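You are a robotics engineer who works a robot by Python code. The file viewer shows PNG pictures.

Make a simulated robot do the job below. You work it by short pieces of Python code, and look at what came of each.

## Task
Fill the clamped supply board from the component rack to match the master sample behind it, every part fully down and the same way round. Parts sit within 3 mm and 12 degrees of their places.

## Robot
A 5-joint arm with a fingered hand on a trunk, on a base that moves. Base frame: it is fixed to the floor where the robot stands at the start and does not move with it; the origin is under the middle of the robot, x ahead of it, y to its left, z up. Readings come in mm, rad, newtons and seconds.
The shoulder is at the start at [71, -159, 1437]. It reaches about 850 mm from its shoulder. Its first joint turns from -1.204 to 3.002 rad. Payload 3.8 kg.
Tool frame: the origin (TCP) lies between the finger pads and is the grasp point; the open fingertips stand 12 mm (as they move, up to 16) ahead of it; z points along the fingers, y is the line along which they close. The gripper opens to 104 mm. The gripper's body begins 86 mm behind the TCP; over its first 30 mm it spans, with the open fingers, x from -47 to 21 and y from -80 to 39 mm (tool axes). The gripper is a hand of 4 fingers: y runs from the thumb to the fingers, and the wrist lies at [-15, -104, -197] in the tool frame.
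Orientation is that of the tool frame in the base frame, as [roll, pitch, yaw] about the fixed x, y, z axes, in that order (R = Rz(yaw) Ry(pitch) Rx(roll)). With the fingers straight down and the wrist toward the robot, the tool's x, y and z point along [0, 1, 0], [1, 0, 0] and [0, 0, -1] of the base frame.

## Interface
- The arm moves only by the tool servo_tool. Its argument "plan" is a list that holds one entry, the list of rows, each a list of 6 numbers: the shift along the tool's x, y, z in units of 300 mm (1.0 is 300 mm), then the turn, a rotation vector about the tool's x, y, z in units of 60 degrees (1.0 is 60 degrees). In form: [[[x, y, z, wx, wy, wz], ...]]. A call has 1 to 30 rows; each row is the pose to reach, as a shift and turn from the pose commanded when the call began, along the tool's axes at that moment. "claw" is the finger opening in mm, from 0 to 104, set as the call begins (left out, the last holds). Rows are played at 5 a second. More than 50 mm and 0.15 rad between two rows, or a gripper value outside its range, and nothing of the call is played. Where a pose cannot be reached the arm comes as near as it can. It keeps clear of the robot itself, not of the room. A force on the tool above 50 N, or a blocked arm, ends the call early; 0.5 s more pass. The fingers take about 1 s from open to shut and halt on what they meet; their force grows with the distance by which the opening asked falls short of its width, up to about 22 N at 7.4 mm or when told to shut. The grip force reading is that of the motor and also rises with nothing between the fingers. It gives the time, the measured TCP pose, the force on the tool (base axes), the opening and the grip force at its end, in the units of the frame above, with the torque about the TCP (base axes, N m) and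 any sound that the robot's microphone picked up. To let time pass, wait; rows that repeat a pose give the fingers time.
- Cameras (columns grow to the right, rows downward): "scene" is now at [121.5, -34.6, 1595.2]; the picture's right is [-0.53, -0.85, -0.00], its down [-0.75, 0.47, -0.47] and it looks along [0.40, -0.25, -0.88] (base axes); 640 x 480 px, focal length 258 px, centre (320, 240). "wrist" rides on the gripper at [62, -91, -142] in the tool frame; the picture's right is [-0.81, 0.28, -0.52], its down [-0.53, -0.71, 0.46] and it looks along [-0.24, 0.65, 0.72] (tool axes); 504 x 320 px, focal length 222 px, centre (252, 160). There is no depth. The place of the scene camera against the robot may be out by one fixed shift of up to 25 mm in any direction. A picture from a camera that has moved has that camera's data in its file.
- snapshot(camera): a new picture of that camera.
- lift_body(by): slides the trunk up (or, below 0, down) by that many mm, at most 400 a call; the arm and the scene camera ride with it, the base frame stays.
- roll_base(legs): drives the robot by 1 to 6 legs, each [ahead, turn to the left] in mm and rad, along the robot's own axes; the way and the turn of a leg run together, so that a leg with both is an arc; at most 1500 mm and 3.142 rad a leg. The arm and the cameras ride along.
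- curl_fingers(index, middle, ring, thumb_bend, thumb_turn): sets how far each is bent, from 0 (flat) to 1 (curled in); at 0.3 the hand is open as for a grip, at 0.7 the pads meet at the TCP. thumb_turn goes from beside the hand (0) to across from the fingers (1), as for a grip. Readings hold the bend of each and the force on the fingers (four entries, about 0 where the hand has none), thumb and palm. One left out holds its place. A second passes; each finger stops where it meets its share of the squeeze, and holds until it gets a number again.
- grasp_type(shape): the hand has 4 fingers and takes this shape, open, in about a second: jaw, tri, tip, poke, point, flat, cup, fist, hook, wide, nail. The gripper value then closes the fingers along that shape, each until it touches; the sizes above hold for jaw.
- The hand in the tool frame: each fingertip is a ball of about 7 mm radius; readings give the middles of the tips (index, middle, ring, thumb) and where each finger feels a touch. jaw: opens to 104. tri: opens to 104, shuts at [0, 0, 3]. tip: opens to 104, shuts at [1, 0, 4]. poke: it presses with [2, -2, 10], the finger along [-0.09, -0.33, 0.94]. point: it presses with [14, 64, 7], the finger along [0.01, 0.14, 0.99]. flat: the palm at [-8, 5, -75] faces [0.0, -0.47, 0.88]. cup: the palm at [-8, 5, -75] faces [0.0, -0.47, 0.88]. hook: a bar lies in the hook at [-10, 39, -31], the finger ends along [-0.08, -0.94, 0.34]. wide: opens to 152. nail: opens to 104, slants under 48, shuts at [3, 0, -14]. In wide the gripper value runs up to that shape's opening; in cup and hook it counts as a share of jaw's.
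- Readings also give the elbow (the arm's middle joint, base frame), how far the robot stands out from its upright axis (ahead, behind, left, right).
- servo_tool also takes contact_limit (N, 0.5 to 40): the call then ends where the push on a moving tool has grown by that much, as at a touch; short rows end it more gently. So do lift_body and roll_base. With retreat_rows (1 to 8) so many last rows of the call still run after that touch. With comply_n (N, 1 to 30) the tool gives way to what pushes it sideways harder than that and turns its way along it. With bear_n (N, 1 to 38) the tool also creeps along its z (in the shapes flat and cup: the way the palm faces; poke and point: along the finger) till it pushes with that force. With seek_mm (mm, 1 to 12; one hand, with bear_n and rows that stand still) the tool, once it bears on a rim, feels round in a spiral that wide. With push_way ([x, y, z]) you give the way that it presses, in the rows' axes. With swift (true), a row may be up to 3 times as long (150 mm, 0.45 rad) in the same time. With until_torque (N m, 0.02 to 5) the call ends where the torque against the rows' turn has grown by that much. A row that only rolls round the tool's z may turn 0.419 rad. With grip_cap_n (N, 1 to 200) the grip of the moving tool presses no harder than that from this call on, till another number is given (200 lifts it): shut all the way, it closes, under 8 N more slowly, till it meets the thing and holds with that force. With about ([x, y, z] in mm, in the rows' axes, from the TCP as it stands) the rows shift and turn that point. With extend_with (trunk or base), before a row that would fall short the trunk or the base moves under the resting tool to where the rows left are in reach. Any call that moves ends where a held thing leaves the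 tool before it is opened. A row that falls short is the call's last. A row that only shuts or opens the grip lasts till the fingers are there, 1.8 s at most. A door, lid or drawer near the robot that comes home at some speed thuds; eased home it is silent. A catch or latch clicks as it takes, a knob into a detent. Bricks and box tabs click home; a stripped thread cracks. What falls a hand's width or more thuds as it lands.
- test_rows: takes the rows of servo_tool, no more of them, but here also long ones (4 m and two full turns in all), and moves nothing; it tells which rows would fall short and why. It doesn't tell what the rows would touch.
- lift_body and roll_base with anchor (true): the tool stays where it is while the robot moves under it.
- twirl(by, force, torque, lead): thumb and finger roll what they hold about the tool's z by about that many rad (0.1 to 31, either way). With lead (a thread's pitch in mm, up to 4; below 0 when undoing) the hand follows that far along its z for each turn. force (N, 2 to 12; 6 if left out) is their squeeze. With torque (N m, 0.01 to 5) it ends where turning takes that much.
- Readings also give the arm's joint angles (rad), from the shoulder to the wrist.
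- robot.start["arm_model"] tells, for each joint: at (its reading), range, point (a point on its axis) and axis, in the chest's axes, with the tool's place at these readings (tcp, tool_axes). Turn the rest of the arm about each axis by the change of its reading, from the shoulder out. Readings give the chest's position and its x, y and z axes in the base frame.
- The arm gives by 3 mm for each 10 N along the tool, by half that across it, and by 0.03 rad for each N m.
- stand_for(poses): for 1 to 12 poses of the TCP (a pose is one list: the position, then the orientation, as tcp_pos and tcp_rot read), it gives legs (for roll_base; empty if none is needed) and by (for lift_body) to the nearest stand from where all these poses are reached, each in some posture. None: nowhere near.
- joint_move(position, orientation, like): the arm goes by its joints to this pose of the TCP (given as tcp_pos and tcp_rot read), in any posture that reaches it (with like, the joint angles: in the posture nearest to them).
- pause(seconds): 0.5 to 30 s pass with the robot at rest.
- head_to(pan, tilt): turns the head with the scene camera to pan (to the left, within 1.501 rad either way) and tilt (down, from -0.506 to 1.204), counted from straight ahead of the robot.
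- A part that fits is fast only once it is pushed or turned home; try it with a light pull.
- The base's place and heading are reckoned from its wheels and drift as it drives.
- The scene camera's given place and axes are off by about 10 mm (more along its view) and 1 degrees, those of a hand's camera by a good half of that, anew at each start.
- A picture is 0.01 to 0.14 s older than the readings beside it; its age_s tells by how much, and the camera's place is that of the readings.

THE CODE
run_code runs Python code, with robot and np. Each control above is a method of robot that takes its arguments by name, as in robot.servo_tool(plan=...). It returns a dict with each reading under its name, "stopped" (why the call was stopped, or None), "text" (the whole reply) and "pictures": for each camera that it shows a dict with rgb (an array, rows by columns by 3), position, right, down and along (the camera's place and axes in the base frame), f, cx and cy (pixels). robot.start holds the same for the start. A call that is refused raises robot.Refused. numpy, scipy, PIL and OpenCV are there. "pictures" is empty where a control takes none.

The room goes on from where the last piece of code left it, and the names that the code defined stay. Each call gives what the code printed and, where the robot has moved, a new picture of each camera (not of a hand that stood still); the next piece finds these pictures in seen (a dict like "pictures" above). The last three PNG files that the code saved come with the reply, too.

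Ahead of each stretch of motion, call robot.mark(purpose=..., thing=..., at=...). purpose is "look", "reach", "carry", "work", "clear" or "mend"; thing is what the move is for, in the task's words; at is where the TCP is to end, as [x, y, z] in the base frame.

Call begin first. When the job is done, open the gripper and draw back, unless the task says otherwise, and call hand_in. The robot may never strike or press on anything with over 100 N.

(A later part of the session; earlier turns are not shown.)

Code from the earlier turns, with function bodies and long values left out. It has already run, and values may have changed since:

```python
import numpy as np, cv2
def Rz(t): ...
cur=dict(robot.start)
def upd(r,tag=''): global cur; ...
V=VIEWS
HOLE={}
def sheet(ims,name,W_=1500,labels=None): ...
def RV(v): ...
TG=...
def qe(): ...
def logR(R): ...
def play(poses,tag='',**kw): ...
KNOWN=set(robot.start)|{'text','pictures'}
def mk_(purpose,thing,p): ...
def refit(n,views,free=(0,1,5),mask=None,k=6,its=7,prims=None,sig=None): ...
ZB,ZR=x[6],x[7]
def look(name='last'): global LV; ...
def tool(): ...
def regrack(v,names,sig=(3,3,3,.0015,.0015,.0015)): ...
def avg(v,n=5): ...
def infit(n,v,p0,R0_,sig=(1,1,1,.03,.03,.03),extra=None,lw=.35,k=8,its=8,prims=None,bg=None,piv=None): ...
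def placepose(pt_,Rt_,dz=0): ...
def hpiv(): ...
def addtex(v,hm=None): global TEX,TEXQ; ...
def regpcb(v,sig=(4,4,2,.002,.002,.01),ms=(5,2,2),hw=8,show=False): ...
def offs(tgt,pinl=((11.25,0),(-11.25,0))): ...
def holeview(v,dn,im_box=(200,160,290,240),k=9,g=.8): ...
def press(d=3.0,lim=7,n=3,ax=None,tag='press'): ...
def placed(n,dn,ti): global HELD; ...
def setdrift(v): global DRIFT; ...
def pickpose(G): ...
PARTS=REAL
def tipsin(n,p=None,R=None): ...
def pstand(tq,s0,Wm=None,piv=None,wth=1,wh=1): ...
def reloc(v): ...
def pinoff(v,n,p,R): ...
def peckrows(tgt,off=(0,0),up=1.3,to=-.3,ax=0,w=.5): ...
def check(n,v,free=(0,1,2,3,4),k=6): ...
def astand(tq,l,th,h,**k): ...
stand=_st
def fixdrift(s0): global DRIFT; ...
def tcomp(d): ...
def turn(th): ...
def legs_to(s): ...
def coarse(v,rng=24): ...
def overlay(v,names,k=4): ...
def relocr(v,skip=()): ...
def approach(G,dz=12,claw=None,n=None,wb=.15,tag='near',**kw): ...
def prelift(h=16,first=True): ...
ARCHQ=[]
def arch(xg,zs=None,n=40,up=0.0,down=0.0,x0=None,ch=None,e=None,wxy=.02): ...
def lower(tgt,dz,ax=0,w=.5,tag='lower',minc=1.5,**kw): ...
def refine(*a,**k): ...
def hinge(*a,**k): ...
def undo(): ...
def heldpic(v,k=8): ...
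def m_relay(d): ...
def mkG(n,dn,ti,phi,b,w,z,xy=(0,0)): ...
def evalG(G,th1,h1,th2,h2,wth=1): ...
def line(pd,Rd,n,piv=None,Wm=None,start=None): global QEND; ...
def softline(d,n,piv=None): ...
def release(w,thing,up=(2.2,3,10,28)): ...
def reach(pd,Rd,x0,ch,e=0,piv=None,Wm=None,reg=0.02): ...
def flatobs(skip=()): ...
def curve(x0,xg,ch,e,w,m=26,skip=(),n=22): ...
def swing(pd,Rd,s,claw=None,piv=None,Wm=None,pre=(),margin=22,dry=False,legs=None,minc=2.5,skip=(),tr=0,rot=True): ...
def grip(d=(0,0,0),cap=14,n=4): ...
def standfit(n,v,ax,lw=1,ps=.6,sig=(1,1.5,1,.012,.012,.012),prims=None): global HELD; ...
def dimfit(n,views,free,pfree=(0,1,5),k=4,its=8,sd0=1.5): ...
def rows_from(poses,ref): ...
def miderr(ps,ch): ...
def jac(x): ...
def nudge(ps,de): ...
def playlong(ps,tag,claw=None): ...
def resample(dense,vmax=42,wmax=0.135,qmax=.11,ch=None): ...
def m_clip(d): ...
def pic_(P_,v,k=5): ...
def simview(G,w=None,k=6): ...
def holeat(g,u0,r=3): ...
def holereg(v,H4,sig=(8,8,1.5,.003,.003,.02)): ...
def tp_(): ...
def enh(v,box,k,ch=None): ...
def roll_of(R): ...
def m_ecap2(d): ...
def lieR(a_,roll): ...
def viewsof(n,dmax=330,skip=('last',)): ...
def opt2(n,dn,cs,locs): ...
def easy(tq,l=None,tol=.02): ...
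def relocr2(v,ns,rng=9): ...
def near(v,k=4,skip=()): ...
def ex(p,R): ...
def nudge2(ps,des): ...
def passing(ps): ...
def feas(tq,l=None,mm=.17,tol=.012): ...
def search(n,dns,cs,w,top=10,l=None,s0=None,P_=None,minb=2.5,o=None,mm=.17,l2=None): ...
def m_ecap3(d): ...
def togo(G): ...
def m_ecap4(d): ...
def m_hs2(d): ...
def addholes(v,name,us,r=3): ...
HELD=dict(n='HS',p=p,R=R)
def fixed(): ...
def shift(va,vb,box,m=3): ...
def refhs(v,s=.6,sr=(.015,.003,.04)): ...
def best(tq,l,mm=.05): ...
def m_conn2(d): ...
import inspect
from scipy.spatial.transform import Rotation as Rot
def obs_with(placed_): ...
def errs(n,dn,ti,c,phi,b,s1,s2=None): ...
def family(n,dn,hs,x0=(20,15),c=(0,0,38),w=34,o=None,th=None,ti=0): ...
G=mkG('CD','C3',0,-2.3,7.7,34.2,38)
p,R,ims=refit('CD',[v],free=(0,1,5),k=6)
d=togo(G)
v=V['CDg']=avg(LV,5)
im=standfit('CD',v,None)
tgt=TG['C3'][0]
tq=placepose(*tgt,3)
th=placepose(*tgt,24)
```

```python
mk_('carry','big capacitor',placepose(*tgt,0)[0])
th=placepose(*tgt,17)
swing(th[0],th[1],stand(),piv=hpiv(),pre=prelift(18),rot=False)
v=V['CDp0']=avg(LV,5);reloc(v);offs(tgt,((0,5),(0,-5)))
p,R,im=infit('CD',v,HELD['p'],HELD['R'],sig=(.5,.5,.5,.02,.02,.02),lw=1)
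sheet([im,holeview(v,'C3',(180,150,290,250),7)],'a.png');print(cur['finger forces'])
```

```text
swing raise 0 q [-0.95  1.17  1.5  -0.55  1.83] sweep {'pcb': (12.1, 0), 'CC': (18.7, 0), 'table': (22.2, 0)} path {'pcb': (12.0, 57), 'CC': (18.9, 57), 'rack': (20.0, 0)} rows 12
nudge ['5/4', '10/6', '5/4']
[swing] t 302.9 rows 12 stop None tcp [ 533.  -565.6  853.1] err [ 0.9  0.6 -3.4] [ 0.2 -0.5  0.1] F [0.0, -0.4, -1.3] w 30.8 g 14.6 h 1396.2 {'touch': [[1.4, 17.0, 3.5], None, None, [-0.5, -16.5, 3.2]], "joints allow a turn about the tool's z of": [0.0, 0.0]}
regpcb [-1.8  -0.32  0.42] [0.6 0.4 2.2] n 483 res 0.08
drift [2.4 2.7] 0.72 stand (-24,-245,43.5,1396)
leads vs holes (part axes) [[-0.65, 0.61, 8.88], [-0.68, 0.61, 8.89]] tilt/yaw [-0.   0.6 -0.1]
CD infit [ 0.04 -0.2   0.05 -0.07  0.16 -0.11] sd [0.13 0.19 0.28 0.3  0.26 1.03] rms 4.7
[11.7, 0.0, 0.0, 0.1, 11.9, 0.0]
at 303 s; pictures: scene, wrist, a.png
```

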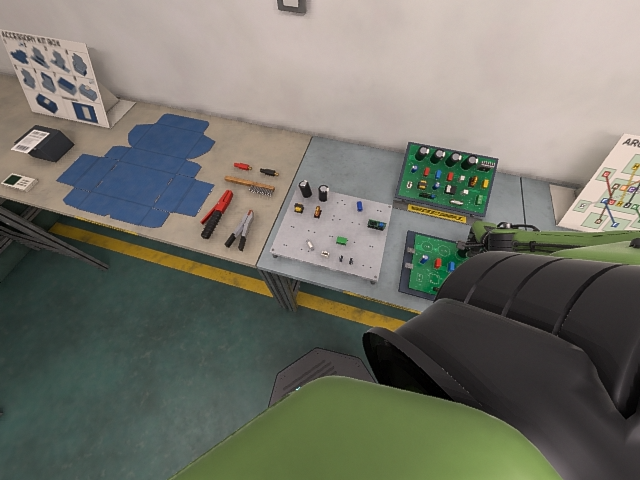

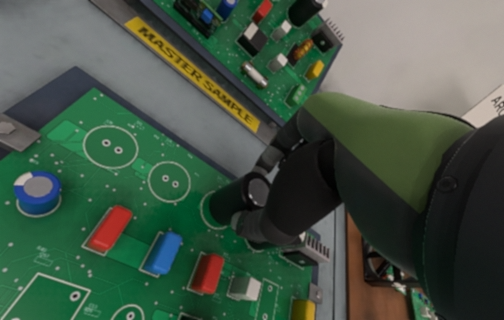

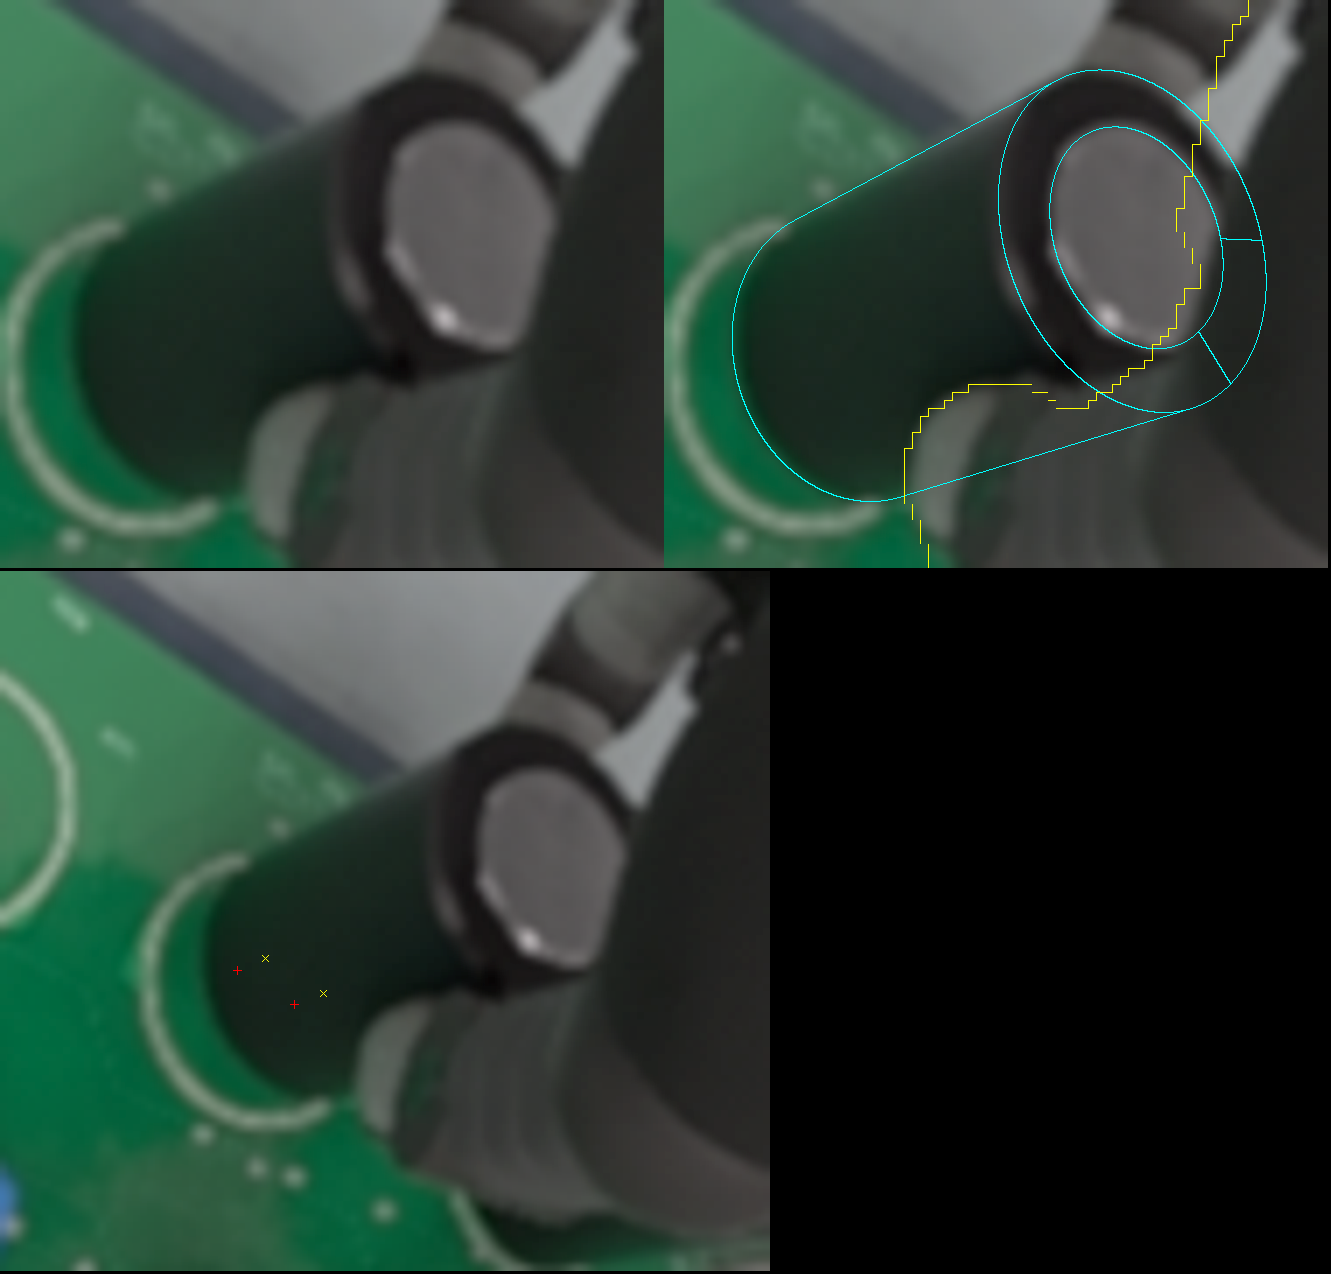

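```python
lower(tgt,8,ax=0,w=.8)
v=V['CDp']=avg(LV,5);d=regpcb(v);setdrift(v);offs(tgt,((0,5),(0,-5)))
```

```text
residual turn [-0.1  0.3 -0. ]
{'pcb': (3.0, 2), 'table': (13.0, 2), 'CC': (18.8, 2)}
[lower] t 303.8 rows 3 stop None tcp [ 530.9 -566.6  848.3] err [-0.9 -0.4  0.8] [ 0.  -0.  -0.1] F [0.3, 0.4, -0.5] w 29.8 g 13.6 h 1396.2 {'touch': [[1.3, 17.9, 3.7], None, None, [0.6, -17.5, 3.0]], "joints allow a turn about the tool's z of": [0.0, 0.0]}
regpcb [0.28 0.45 0.84] [0.8 2.1 0.6] n 474 res 0.08
drift [1.6 2.8] 0.74 stand (-25,-245,43.5,1396)
leads vs holes (part axes) [[-0.94, 0.2, 4.36], [-0.95, 0.2, 4.36]] tilt/yaw [-0.   0.4 -0.1]
at 304 s; pictures: scene, wrist
```

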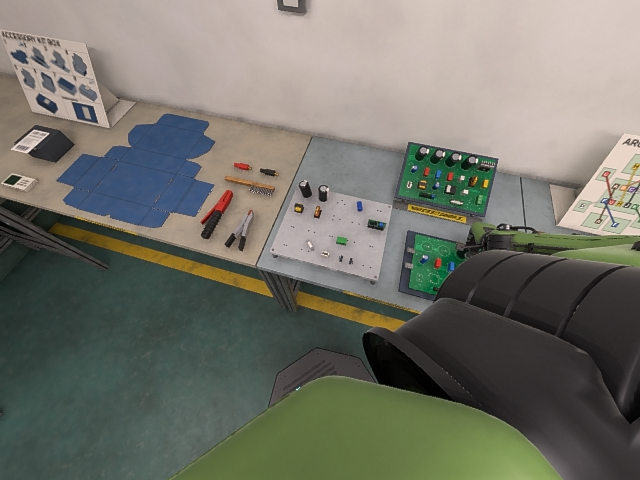

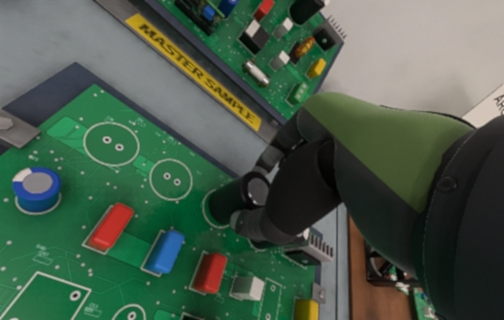

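```python
play(peckrows(tgt,(0,0),up=1.8,ax=0,w=.8),'peck',contact_limit=2.5)
v=avg(LV,3);d=regpcb(v);offs(tgt,((0,5),(0,-5)));print(cur.get('heard'),cur['contact_force'])
```

```text
residual turn [-0.  0. -0.]
[peck] t 305.6 rows 5 stop stopped in row 5: the force on the tool changed by as much as was asked; the commanded pose now lies on the row's line, as far along as the tool got tcp [ 530.4 -567.3  839.9] err [-1.1 -1.   0.7] [-0.3 -0.1  0. ] F [-0.1, 0.6, 1.1] w 29.8 g 13.8 h 1396.2 {'touch': [[1.8, 18.5, 4.9], None, None, [1.2, -16.8, 2.6]], "joints allow a turn about the tool's z of": [0.0, 0.0], 'stopped in row 5': "the force on the tool changed by as much as was asked; the commanded pose now lies on the row's line, as far along as the tool got"}
regpcb [ 1.28 -0.03 -0.17] [0.6 0.3 0.1] n 481 res 0.08
leads vs holes (part axes) [[0.26, -1.11, -4.86], [0.27, -1.11, -4.82]] tilt/yaw [-0.2 -0.1  0. ]
snap [-0.1, 0.6, 1.1]
at 306 s; pictures: scene, wrist
```

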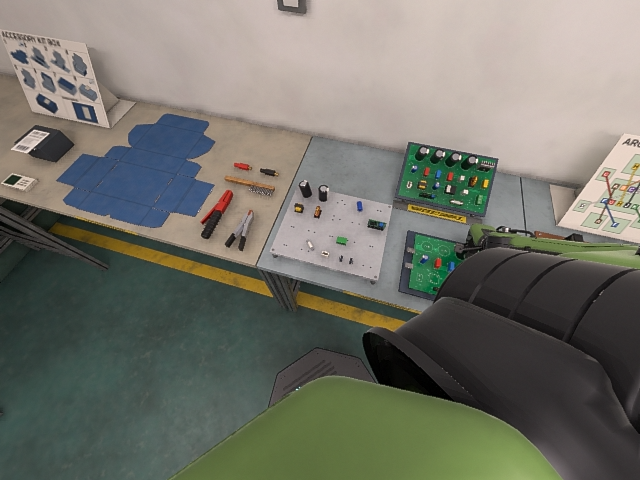

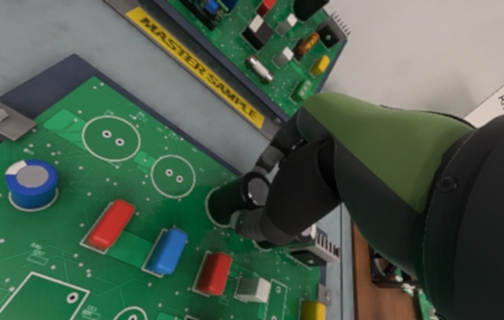

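```python
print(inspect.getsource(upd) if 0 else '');print('heard' in KNOWN, robot.start.get('heard'));print(cur['text'] if 'text' in cur else cur.keys())
import dis;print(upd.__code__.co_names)
```

```text
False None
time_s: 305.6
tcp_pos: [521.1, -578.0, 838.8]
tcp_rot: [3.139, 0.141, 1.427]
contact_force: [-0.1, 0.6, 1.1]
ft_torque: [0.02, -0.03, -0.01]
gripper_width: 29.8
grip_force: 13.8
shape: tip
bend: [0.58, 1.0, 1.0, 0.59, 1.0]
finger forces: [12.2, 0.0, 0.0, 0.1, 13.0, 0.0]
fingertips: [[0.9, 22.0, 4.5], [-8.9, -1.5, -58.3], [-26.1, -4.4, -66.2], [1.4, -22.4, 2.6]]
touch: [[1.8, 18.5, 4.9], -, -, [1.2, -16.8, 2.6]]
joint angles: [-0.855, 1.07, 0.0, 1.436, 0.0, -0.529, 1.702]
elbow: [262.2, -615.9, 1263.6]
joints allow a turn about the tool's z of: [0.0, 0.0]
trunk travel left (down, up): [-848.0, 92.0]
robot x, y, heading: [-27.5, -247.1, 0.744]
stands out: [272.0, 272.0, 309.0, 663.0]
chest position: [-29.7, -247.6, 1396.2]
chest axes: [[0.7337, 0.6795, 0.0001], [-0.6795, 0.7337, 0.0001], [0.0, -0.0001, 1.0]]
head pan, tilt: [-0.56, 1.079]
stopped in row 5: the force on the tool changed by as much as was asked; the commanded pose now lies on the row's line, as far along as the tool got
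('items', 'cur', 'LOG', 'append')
at 306 s; pictures: none, as the robot has not moved
```

```python
cur.pop('heard',None)
mk_('work','big capacitor',tool()[0]-[0,0,1])
r=press(3,4.5);print(r.get('heard'))
v=avg(LV,3);d=regpcb(v);offs(tgt,((0,5),(0,-5)))
```

```text
[press] t 307.0 rows 3 stop stopped in row 3: the force on the tool changed by as much as was asked; the commanded pose now lies on the row's line, as far along as the tool got tcp [ 530.2 -567.   840. ] err [-1.4  0.3  3.3] [-0.1  0.  -0. ] F [-1.6, 0.1, 1.9] w 29.8 g 13.5 h 1395.8 {'touch': [[0.8, 18.4, 4.4], None, None, [1.5, -17.1, 3.3]], "joints allow a turn about the tool's z of": [0.0, 0.0], 'heard': 'snap', 'stopped in row 3': "the force on the tool changed by as much as was asked; the commanded pose now lies on the row's line, as far along as the tool got"}
snap
regpcb [ 1.33  0.   -0.13] [0.4 0.4 0.1] n 486 res 0.08
leads vs holes (part axes) [[0.02, -0.8, -4.8], [0.03, -0.8, -4.75]] tilt/yaw [-0.3 -0.1  0.1]
at 307 s; pictures: scene, wrist
```

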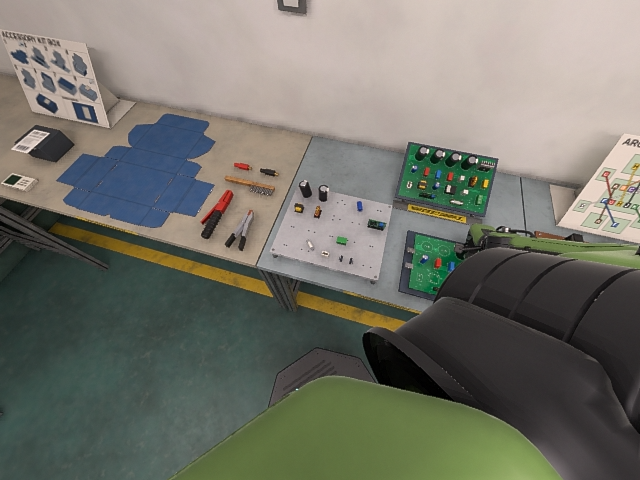

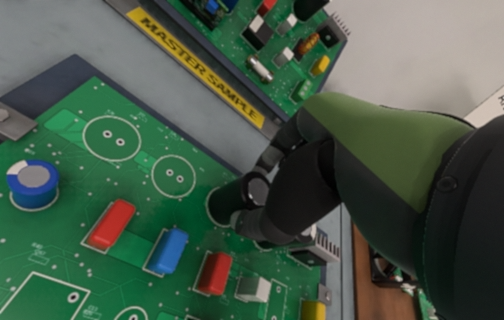

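```python
setdrift(v);placed('CD','C3',0)
release(47,'big capacitor',up=(1.5,2.5,9,20))
v=V['CDc']=avg(LV,4);regpcb(v);ims=check('CD',v);addtex(v);sheet(ims,'a.png');print(qe())
family('CB','C2',(1400,1405,1410,1415),x0=(25,5))
```

```text
drift [2.8 2. ] 0.74 stand (-23,-246,43.5,1396)
[release] t 308.3 rows 4 stop None tcp [ 532.4 -567.5  858.4] err [ 0.9 -0.7 -1.3] [-0.1 -0.2  0.1] F [0.5, -0.3, 0.7] w 46.3 g 0.1 h 1394.7 {"joints allow a turn about the tool's z of": [0.0, 0.0]}
regpcb [0.9  0.95 0.29] [ 2.2  0.3 -1.1] n 450 res 0.08
CD refit [ 0.2  -0.08 -0.28  0.75  0.73] sd [0.1  0.11 0.17 0.15 0.14] rms 4.9
(array([-0.95,  1.18,  1.52, -0.58,  1.83]), 0.004417623686116456)
1400 [21.2  1.2] 0.658 [ 0.37  0.31  1.12 -0.93  0.46] [-0.84  1.08  1.38 -0.14  1.44] (24.5, 'TO', 12) (17.4, 'FB', 12)
1405 [26.4  4.6] 0.0 [ 0.38  0.3   1.1  -0.9   0.35] [-0.81  1.06  1.37 -0.13  1.3 ] (26.0, 'TO', 12) (17.8, 'FB', 12)
1410 [33.9  9.3] 0.0 [ 0.38  0.29  1.08 -0.86  0.19] [-0.79  1.03  1.36 -0.12  1.12] (28.4, 'CA', 5) (18.6, 'CD', 12)
1415 [38.6 12.1] 0.0 [ 0.38  0.29  1.06 -0.83  0.1 ] [-0.77  1.01  1.34 -0.1   1.  ] (24.2, 'CA', 5) (16.4, 'CD', 12)
at 308 s; pictures: scene, wrist, a.png
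```

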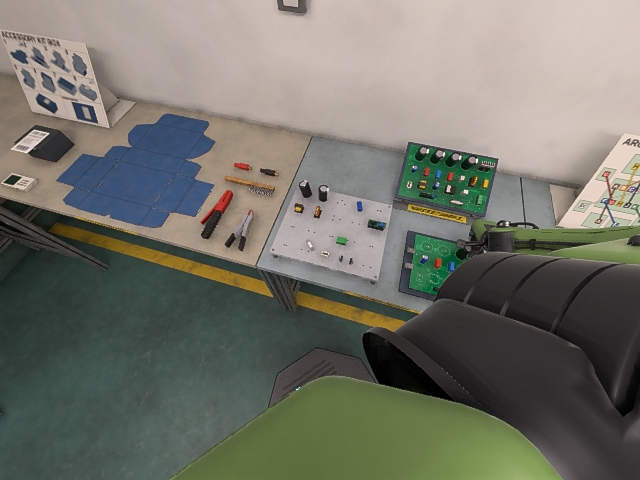

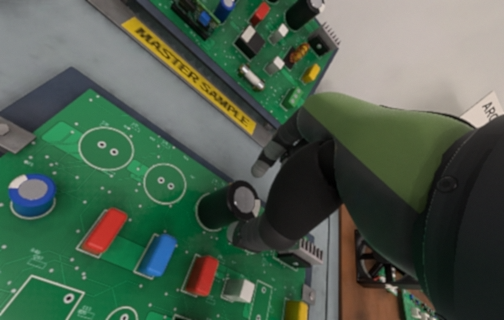

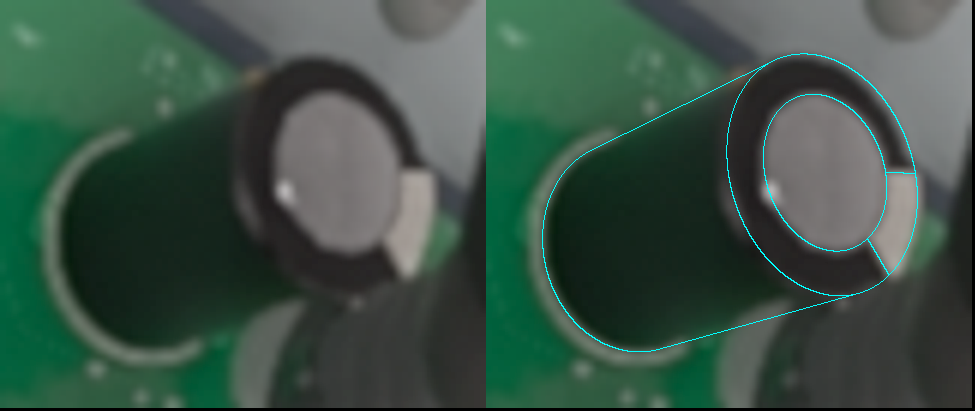

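```python
setdrift(v);family('CB','C2',(1409,),x0=(30,7))
G=mkG('CB','C2',0,31.5,7.8,34.2,38);tp=pickpose(G);s=stand();s[3]=1409
swing(tp[0]+[0,0,40],tp[1],s,claw=48,rot=False,dry=True);print(np.array(ARCHQ)[::8])
```

```text
drift [3.5 2.7] 0.65 stand (-24,-246,43.5,1395)
1409 [33.   8.7] 0.0 [ 0.38  0.29  1.08 -0.87  0.21] [-0.79  1.04  1.36 -0.12  1.14] (28.3, 'TO', 12) (18.9, 'FB', 12)
swing raise 0 q [ 0.37  0.32  1.24 -1.02  0.25] sweep {'CB': (24.3, 0), 'CA': (42.7, 0), 'TO': (51.9, 0)} path {'CD': (20.0, 0), 'CB': (24.1, 57), 'KD': (25.4, 30)} rows 15
[[-0.95  1.18  1.51 -0.58  1.83]
 [-0.73  1.1   1.57 -0.63  1.63]
 [-0.54  0.97  1.57 -0.68  1.41]
 [-0.35  0.83  1.54 -0.73  1.2 ]
 [-0.18  0.69  1.49 -0.79  0.98]
 [-0.01  0.57  1.44 -0.86  0.76]
 [ 0.16  0.47  1.37 -0.93  0.55]
 [ 0.31  0.36  1.29 -1.    0.33]]
at 308 s; pictures: none, as the robot has not moved
```

```python
G=mkG('CB','C2',0,33,8.7,34.2,38);tp=pickpose(G)
mk_('reach','big capacitor',tp[0])
swing(tp[0]+[0,0,40],tp[1],s,claw=48,rot=False)
v=V['CBh']=avg(LV,5);relocr2(v,near(v));print(near(v))
p,R,ims=refit('CB',[v],free=(0,1,5),k=6);print(p,Rot.from_matrix(R).as_euler('xyz',degrees=True))
sheet(overlay(v,near(v),5)+ims,'a.png')
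```

```text
swing raise 0 q [ 0.36  0.31  1.25 -1.02  0.22] sweep {'CB': (24.3, 0), 'CA': (42.0, 0), 'TO': (52.3, 0)} path {'CD': (19.9, 0), 'CB': (24.2, 57), 'KD': (25.0, 30)} rows 15
lift 14.3 None stand (-23,-247,43.5,1408) tcp [ 532.6 -567.8  873.3]
nudge ['0/5', '0/5', '0/5']
[swing] t 312.6 rows 15 stop None tcp [647.9 -97.7 908.7] err [-2.6  0.5  0.9] [ 0.1  0.  -0.1] F [0.5, -1.2, -0.4] w 47.6 g 0.1 h 1408.3 {"joints allow a turn about the tool's z of": [0.0, 0.0]}
coarse 5.0 [-1.5  0. ] 0.2
drift [ 1.  -0.1] 0.95 stand (-25,-249,43.8,1408)
reg [ 1.86  0.8  -0.35] [0.42 2.03 0.94] rms 5.2 {'h5a': [0.4, 0.6], 'h9a': [-0.2, 0.4], 'hAa': [-0.1, -0.2], 'hAb': [-0.0, -0.1], 'hAc': [0.0, -0.2]}
drift [2.8 0.2] 1.0 stand (-23,-249,43.8,1408)
['TO', 'TR', 'CA', 'CB']
CB refit [-0.3  -0.01  2.77] sd [0.05 0.04 0.46] rms 4.4
[650.52 -98.21 826.34] [ 0.23  0.2  -3.31]
at 313 s; pictures: scene, wrist, a.png
```

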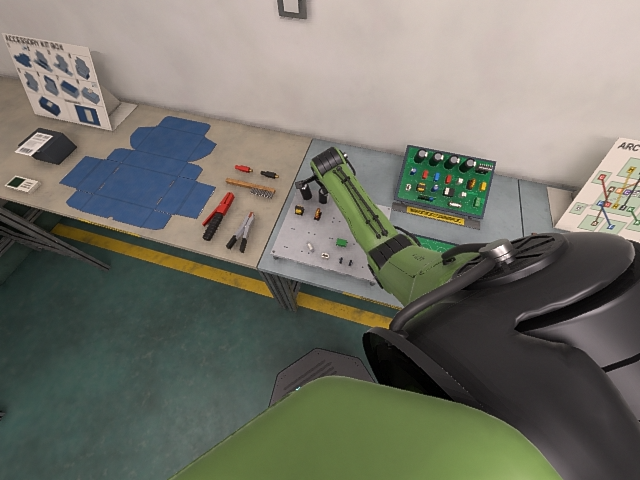

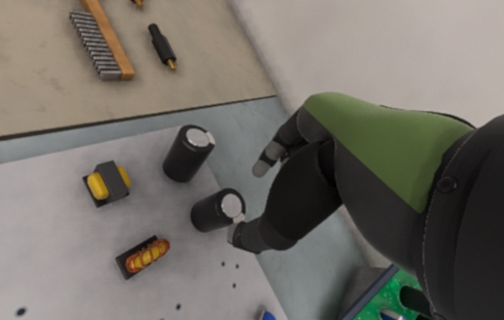

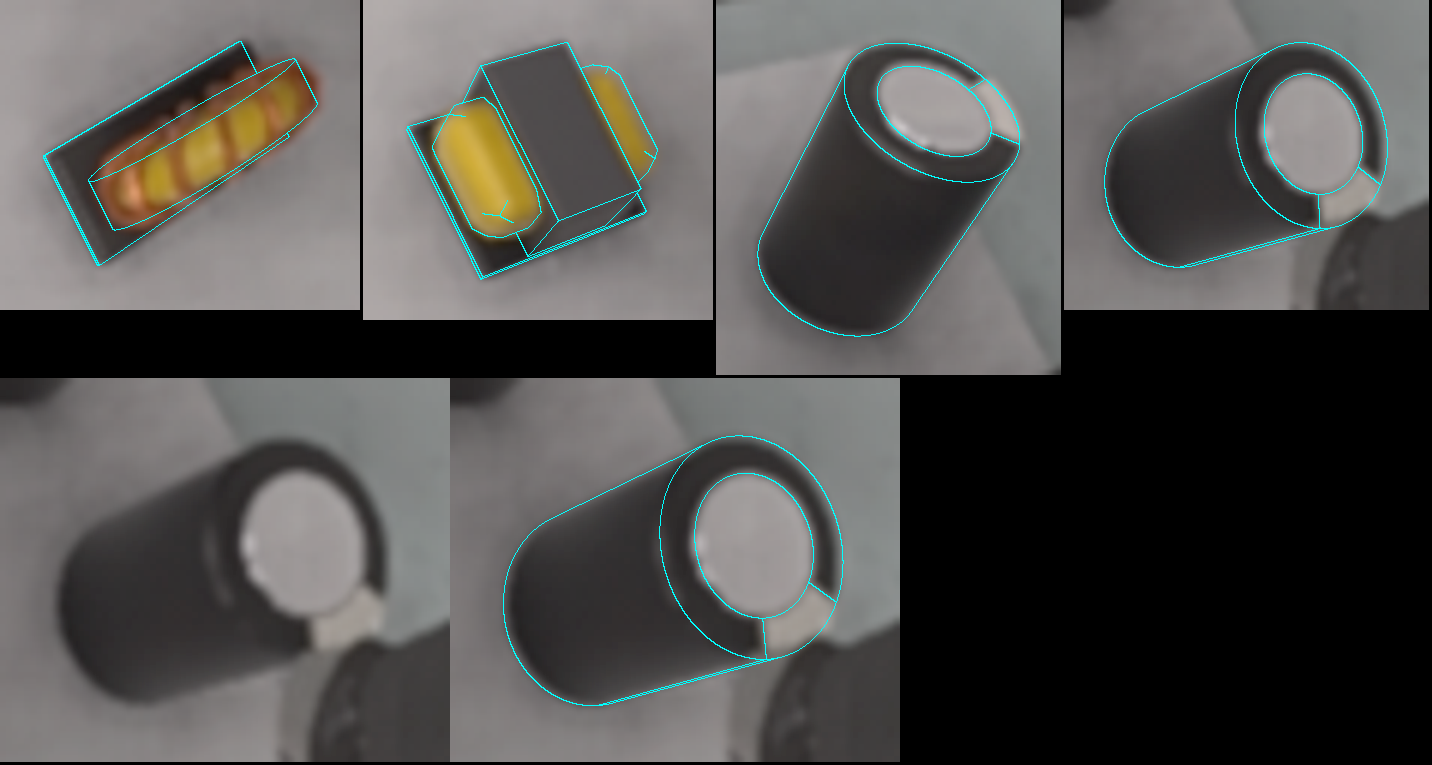

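```python
PARTS['CB'].update(p=np.r_[p[:2],ZR],R=Rz(np.radians(-4.6)))
approach(G,dz=0,claw=45,n=5,wb=.5)
v=V['CBd']=avg(LV,5);regrack(v,near(v),sig=(2,2,1,.002,.002,.004));setdrift(v)
p,R,ims=refit('CB',[v],free=(0,1),k=6);print(togo(G));tipsin('CB')
sheet(overlay(v,near(v),5),'a.png')
```

```text
left over [-0.  -0.4  0.1] {'CB': (4.7, 4), 'CA': (27.7, 4), 'TO': (28.0, 4)}
[near] t 314.0 rows 5 stop None tcp [ 650.7 -100.9  867.8] err [ 0.6 -2.8  0.2] [ 0.  -0.1 -0.2] F [-0.4, -0.1, -0.5] w 44.8 g 0.0 h 1408.3 {"joints allow a turn about the tool's z of": [0.0, 0.0]}
reg [ 1.01  1.14 -0.1 ] [-1.48  2.61 -2.68] rms 5.5 {'h9a': [-0.3, 0.4], 'hAa': [-0.3, -0.2], 'hAb': [-0.2, -0.1], 'hAc': [-0.2, -0.2]}
drift [3.5 2.6] 0.84 stand (-23,-246,43.6,1408)
CB refit [ 0.16 -0.37] sd [0.06 0.05] rms 4.1
[-1.32  1.78  0.23]
tips in part [[27.5, 13.2, 37.5], [-24.6, -18.3, 38.3]] above rack [np.float64(37.5), np.float64(38.3)] [0.1, 0.1, 0.0, 0.0, 0.0, 0.0]
at 314 s; pictures: scene, wrist, a.png
```

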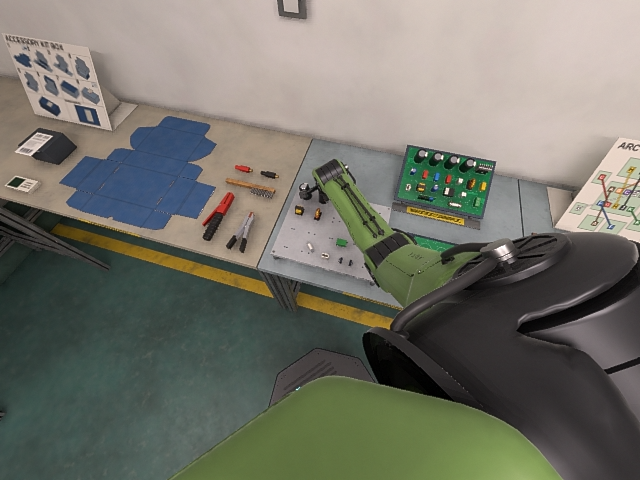

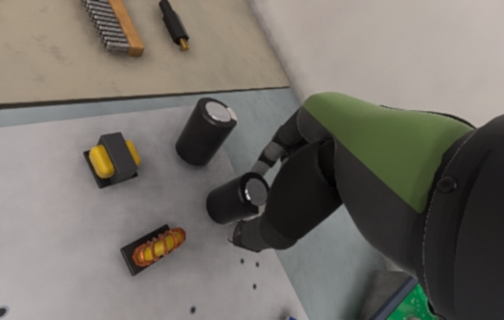

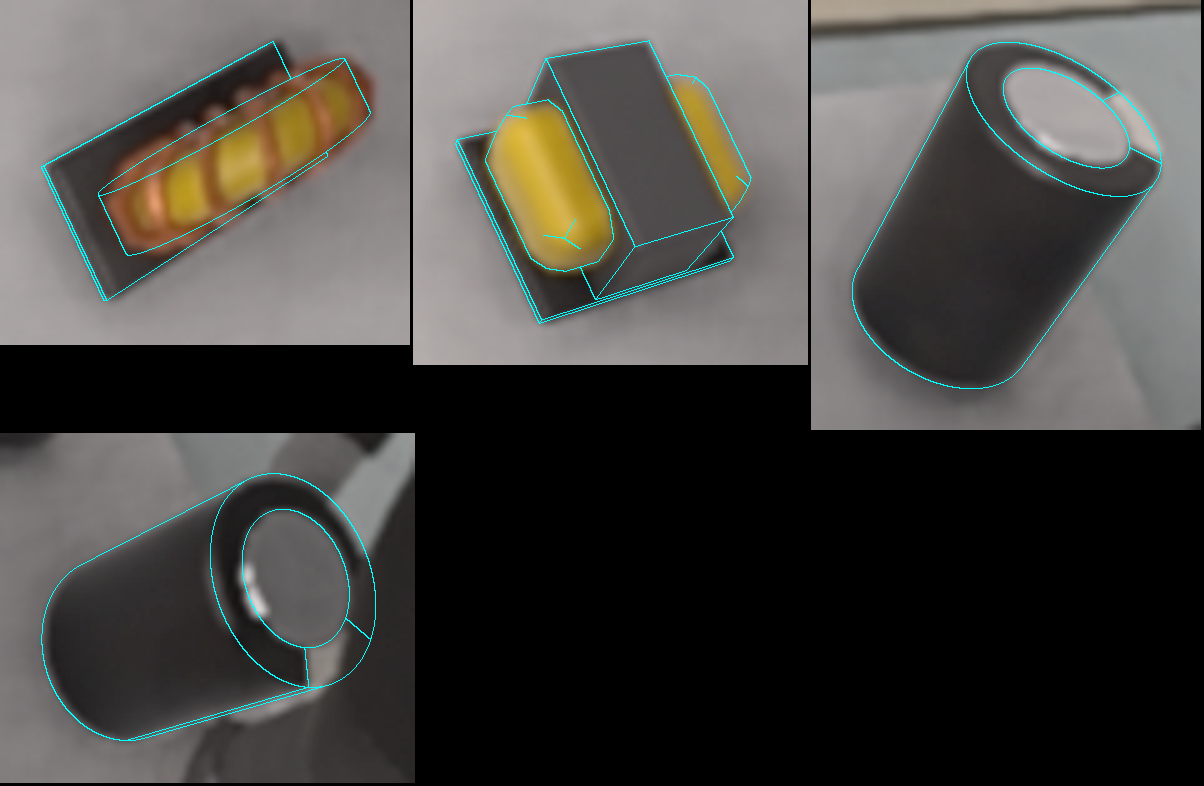

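```python
PARTS['CB']['p'][:2]=p[:2]
d=togo(G);d[2]=0
grip(d=d,n=6)
v=V['CBg']=avg(LV,5);regrack(v,['TO','TR','CA'],sig=(1,1,.7,.002,.002,.003));setdrift(v)
im=standfit('CB',v,None)
print(tp_());sheet([im],'a.png')
tgt=TG['C2'][0];tq=placepose(*tgt,3)
s=pstand(tq,(np.degrees(stand()[2]),stand()[3]),piv=hpiv(),wth=300,wh=300)
th=placepose(*tgt,15)
swing(th[0],th[1],stand(),piv=hpiv(),pre=prelift(18),rot=False,dry=True);print(np.array(ARCHQ)[::8])
```

```text
[close] t 315.6 rows 6 stop None tcp [651.  -98.2 867.8] err [0.8 0.7 0.4] [ 0.1 -0.1  0.1] F [0.5, -0.3, -0.9] w 28.9 g 14.2 h 1408.3 {'mean force': [0.1, 0.18, 0.16], 'touch': [[1.6, 17.3, 3.8], None, None, [-0.5, -17.8, 3.2]], "joints allow a turn about the tool's z of": [0.0, 0.0]}
[12.9, 0.1, 0.0, 0.0, 12.8, 0.0] [[0.8, 21.3, 3.9], [-0.2, -22.5, 3.3]]
reg [-0.3   0.23 -0.78] [-3.48  1.66 -1.19] rms 5.8 {'h9a': [-0.5, 0.4], 'hAa': [-0.3, -0.1], 'hAb': [-0.2, 0.1], 'hAc': [-0.2, 0.0]}
drift [2.3 3.3] 0.79 stand (-24,-246,43.6,1408)
CB infit [ 0.17 -0.01  0.61  0.33 -0.22  0.14] sd [0.09 0.17 0.24 0.21 0.17 0.63] rms 4.0
height, pinch [-1.26]
tips in part [[18.6, 12.3, 37.6], [-17.7, -12.2, 38.1]] above rack [np.float64(36.8), np.float64(37.6)] [12.9, 0.1, 0.0, 0.0, 12.8, 0.0]
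[array([18.7, 12.3, 37.6]), array([-17.7, -12.1,  38.1])]
stand (-24,-246,43.5,1409) [-0.79  1.04  1.36 -0.12  1.15] [-0.1  0.3  0. ]
swing raise 0 q [-0.85  1.11  1.4  -0.14  1.23] sweep {'pcb': (10.1, 0), 'CD': (18.8, 0), 'table': (20.1, 0)} path {'pcb': (9.9, 57), 'rack': (17.4, 0), 'CD': (18.9, 57)} rows 16
[[ 0.37  0.3   1.16 -0.94  0.2 ]
 [ 0.18  0.44  1.32 -0.7   0.33]
 [-0.02  0.58  1.48 -0.69  0.45]
 [-0.2   0.73  1.58 -0.7   0.58]
 [-0.36  0.86  1.6  -0.64  0.73]
 [-0.5   0.97  1.55 -0.46  0.88]
 [-0.64  1.05  1.46 -0.24  1.04]
 [-0.79  1.1   1.4  -0.12  1.18]]
at 316 s; pictures: scene, wrist, a.png
```

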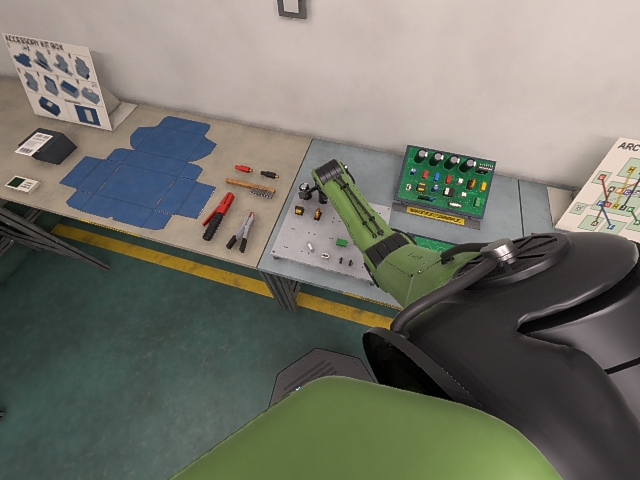

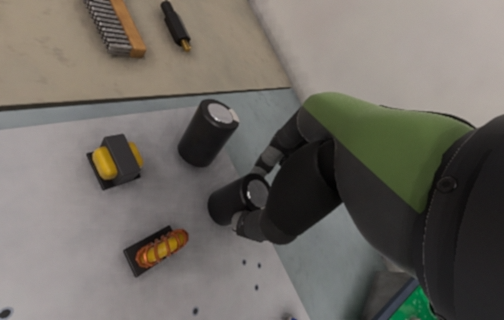

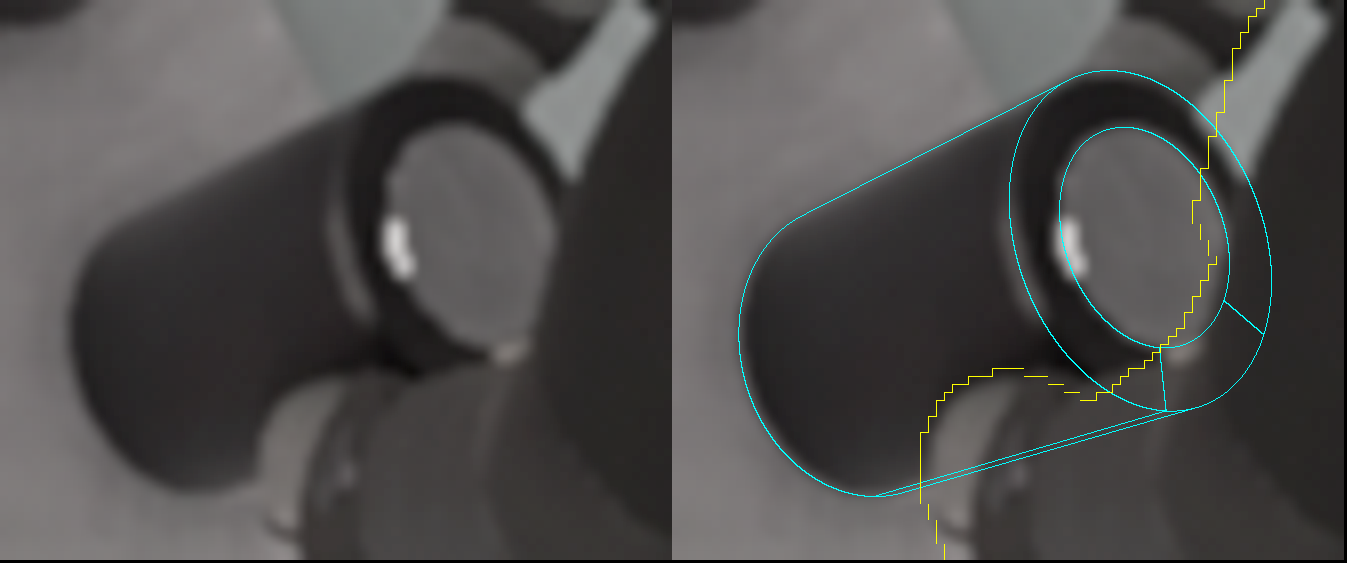

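```python
mk_('carry','big capacitor',placepose(*tgt,0)[0])
th=placepose(*tgt,15)
swing(th[0],th[1],stand(),piv=hpiv(),pre=prelift(18),rot=False)
v=V['CBp0']=avg(LV,5);reloc(v);offs(tgt,((0,5),(0,-5)))
p,R,im=infit('CB',v,HELD['p'],HELD['R'],sig=(.5,.5,.5,.02,.02,.02),lw=1)
sheet([im],'a.png');print(cur['finger forces'])
```

```text
swing raise 0 q [-0.85  1.11  1.4  -0.14  1.23] sweep {'pcb': (10.1, 0), 'CD': (18.8, 0), 'table': (20.1, 0)} path {'pcb': (9.9, 57), 'rack': (17.4, 0), 'CD': (18.9, 57)} rows 16
nudge ['0/5', '0/5', '0/3']
[swing] t 319.3 rows 16 stop None tcp [ 539.5 -510.3  857.1] err [1.5 2.6 0.7] [-0.1 -0.4  0.2] F [-1.1, 0.3, 0.2] w 28.7 g 14.0 h 1408.3 {'touch': [[1.3, 17.1, 4.2], None, None, [-0.2, -17.9, 2.6]], "joints allow a turn about the tool's z of": [0.0, 0.0]}
regpcb [ 0.14 -0.97  0.23] [0.9 0.1 0. ] n 438 res 0.07
drift [1.6 2.3] 0.83 stand (-24,-247,43.6,1408)
leads vs holes (part axes) [[1.76, 1.91, 10.81], [1.81, 1.91, 10.92]] tilt/yaw [-0.6  1.4  0.3]
CB infit [-0.15 -0.37  0.42 -0.05 -0.12  0.31] sd [0.11 0.17 0.25 0.27 0.22 0.94] rms 4.6
[12.8, 0.0, 0.0, 0.1, 12.9, 0.0]
at 319 s; pictures: scene, wrist, a.png
```

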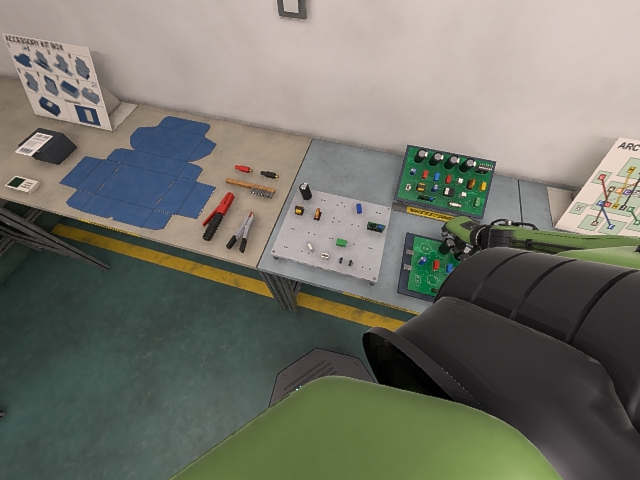

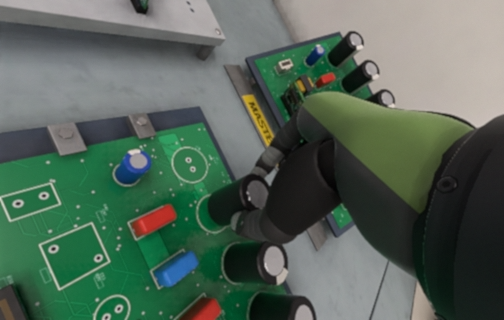

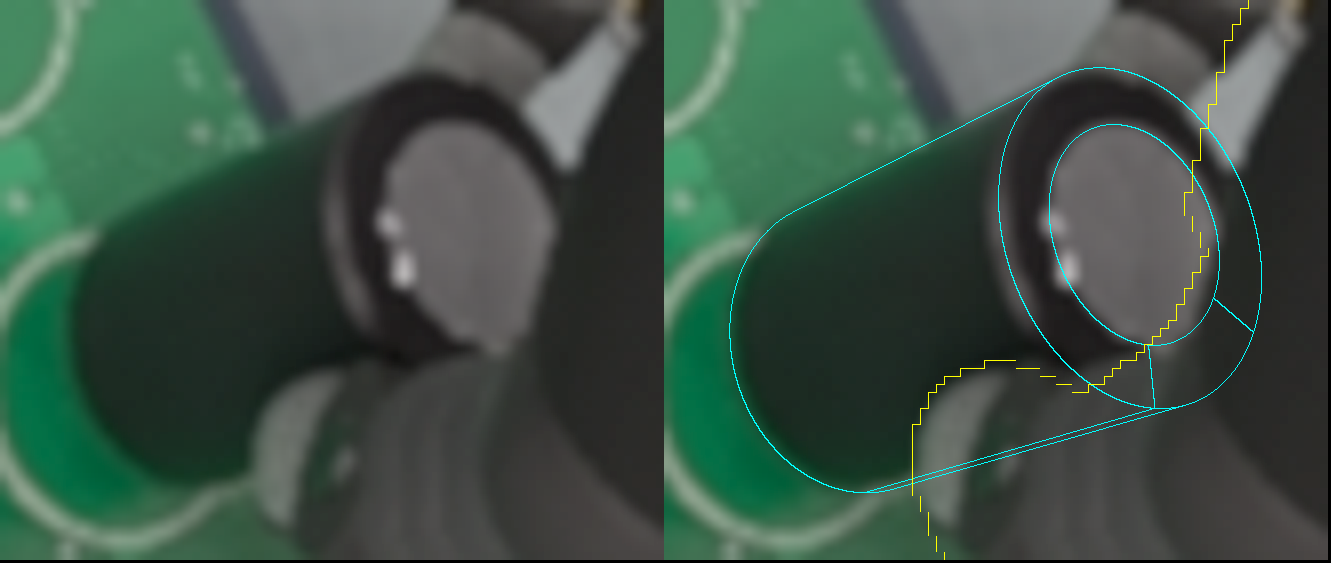

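```python
HELD['p']=(HELD['p']+p)/2;HELD['R']=RV(logR(R@HELD['R'].T)/2)@HELD['R']
lower(tgt,8,ax=0,w=.8)
v=V['CBp']=avg(LV,5);d=regpcb(v);setdrift(v);offs(tgt,((0,5),(0,-5)))
p,R,im=infit('CB',v,HELD['p'],HELD['R'],sig=(.5,.5,.5,.02,.02,.02),lw=1)
```

```text
residual turn [-0.4  0.8  0. ]
{'pcb': (3.0, 2), 'table': (13.0, 2), 'CD': (18.8, 2)}
[lower] t 320.3 rows 3 stop None tcp [ 536.4 -514.7  849.5] err [-0.8 -1.8 -0.1] [-0.1  0.2  0.2] F [-0.5, 0.5, 0.0] w 28.7 g 13.8 h 1408.3 {'touch': [[0.6, 17.1, 3.3], None, None, [-0.1, -18.6, 3.1]], "joints allow a turn about the tool's z of": [0.0, 0.0]}
regpcb [0.16 0.   0.1 ] [ 0.5 -0.1 -0.8] n 461 res 0.06
drift [2.8 2.4] 0.71 stand (-24,-247,43.5,1408)
leads vs holes (part axes) [[-0.67, -1.91, 2.92], [-0.64, -1.91, 2.99]] tilt/yaw [-0.4  0.9  0.2]
CB infit [-0.06 -0.1   0.29 -0.05  0.12  0.37] sd [0.11 0.19 0.27 0.3  0.25 1.01] rms 4.8
at 320 s; pictures: scene, wrist
```

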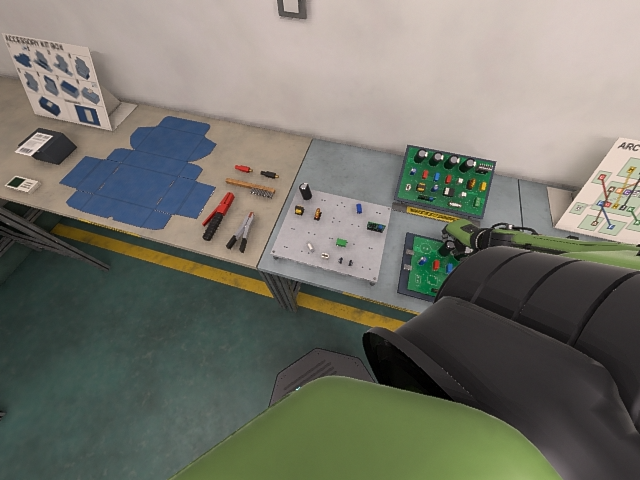

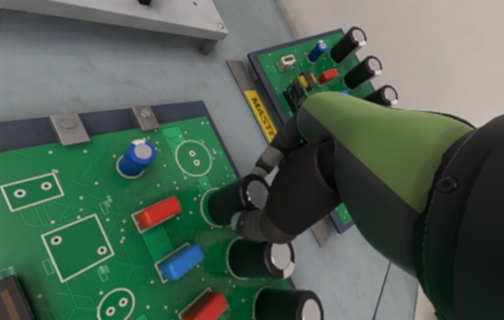

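```python
play(peckrows(tgt,(0,0),up=1.8,ax=0,w=.8),'peck',contact_limit=2.5)
v=avg(LV,3);d=regpcb(v);setdrift(v);offs(tgt,((0,5),(0,-5)));print(cur.get('heard'),cur['contact_force'])
```

```text
residual turn [ 0. -0. -0.]
[peck] t 322.2 rows 5 stop stopped in row 5: the force on the tool changed by as much as was asked; the commanded pose now lies on the row's line, as far along as the tool got tcp [ 537.  -513.8  841.8] err [ 0.4 -0.7  0.4] [-0.1  0.  -0.4] F [-1.1, -0.9, -0.8] w 28.8 g 13.6 h 1408.0 {'touch': [[-0.3, 17.0, 4.4], None, None, [0.9, -17.8, 2.5]], "joints allow a turn about the tool's z of": [0.0, 0.0], 'stopped in row 5': "the force on the tool changed by as much as was asked; the commanded pose now lies on the row's line, as far along as the tool got"}
regpcb [-0.31  0.93 -0.05] [ 0.9 -1.3  0.6] n 468 res 0.07
drift [2.4 3.5] 0.74 stand (-24,-244,43.5,1408)
leads vs holes (part axes) [[0.33, 0.45, -4.79], [0.27, 0.45, -4.79]] tilt/yaw [-0.  -0.1 -0.4]
snap [-1.1, -0.9, -0.8]
at 322 s; pictures: scene, wrist
```

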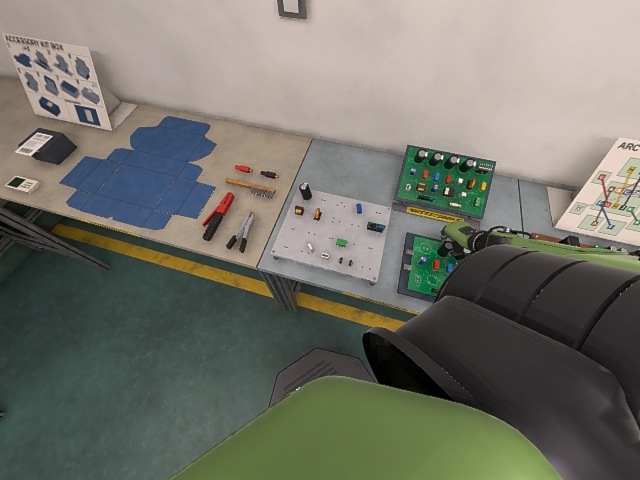

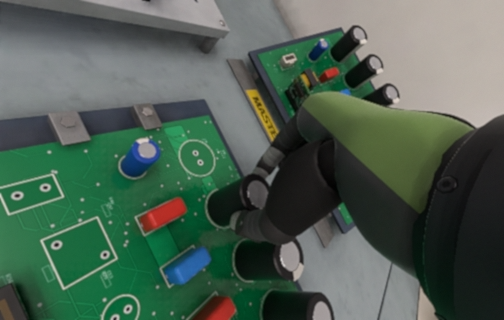

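```python
cur.pop('heard',None)
mk_('work','big capacitor',tool()[0]-[0,0,1])
r=press(3,4.5);print(r.get('heard'));cur.pop('heard',None)
v=avg(LV,3);d=regpcb(v);offs(tgt,((0,5),(0,-5)))
```

```text
[press] t 323.5 rows 3 stop stopped in row 3: the force on the tool changed by as much as was asked; the commanded pose now lies on the row's line, as far along as the tool got tcp [ 536.9 -512.5  841.6] err [ 0.3 -0.   2.7] [ 0.2  0.3 -0. ] F [-0.4, -0.6, 1.4] w 29.0 g 14.0 h 1407.9 {'touch': [[-0.4, 15.7, 3.9], None, None, [0.5, -17.9, 2.7]], "joints allow a turn about the tool's z of": [0.0, 0.0], 'heard': 'snap', 'stopped in row 3': "the force on the tool changed by as much as was asked; the commanded pose now lies on the row's line, as far along as the tool got"}
snap
regpcb [-0.   -0.36  0.23] [ 0.7 -0.6  0.1] n 473 res 0.07
leads vs holes (part axes) [[0.54, 0.35, -4.82], [0.47, 0.35, -4.8]] tilt/yaw [-0.1 -0.1 -0.4]
at 323 s; pictures: scene, wrist
```

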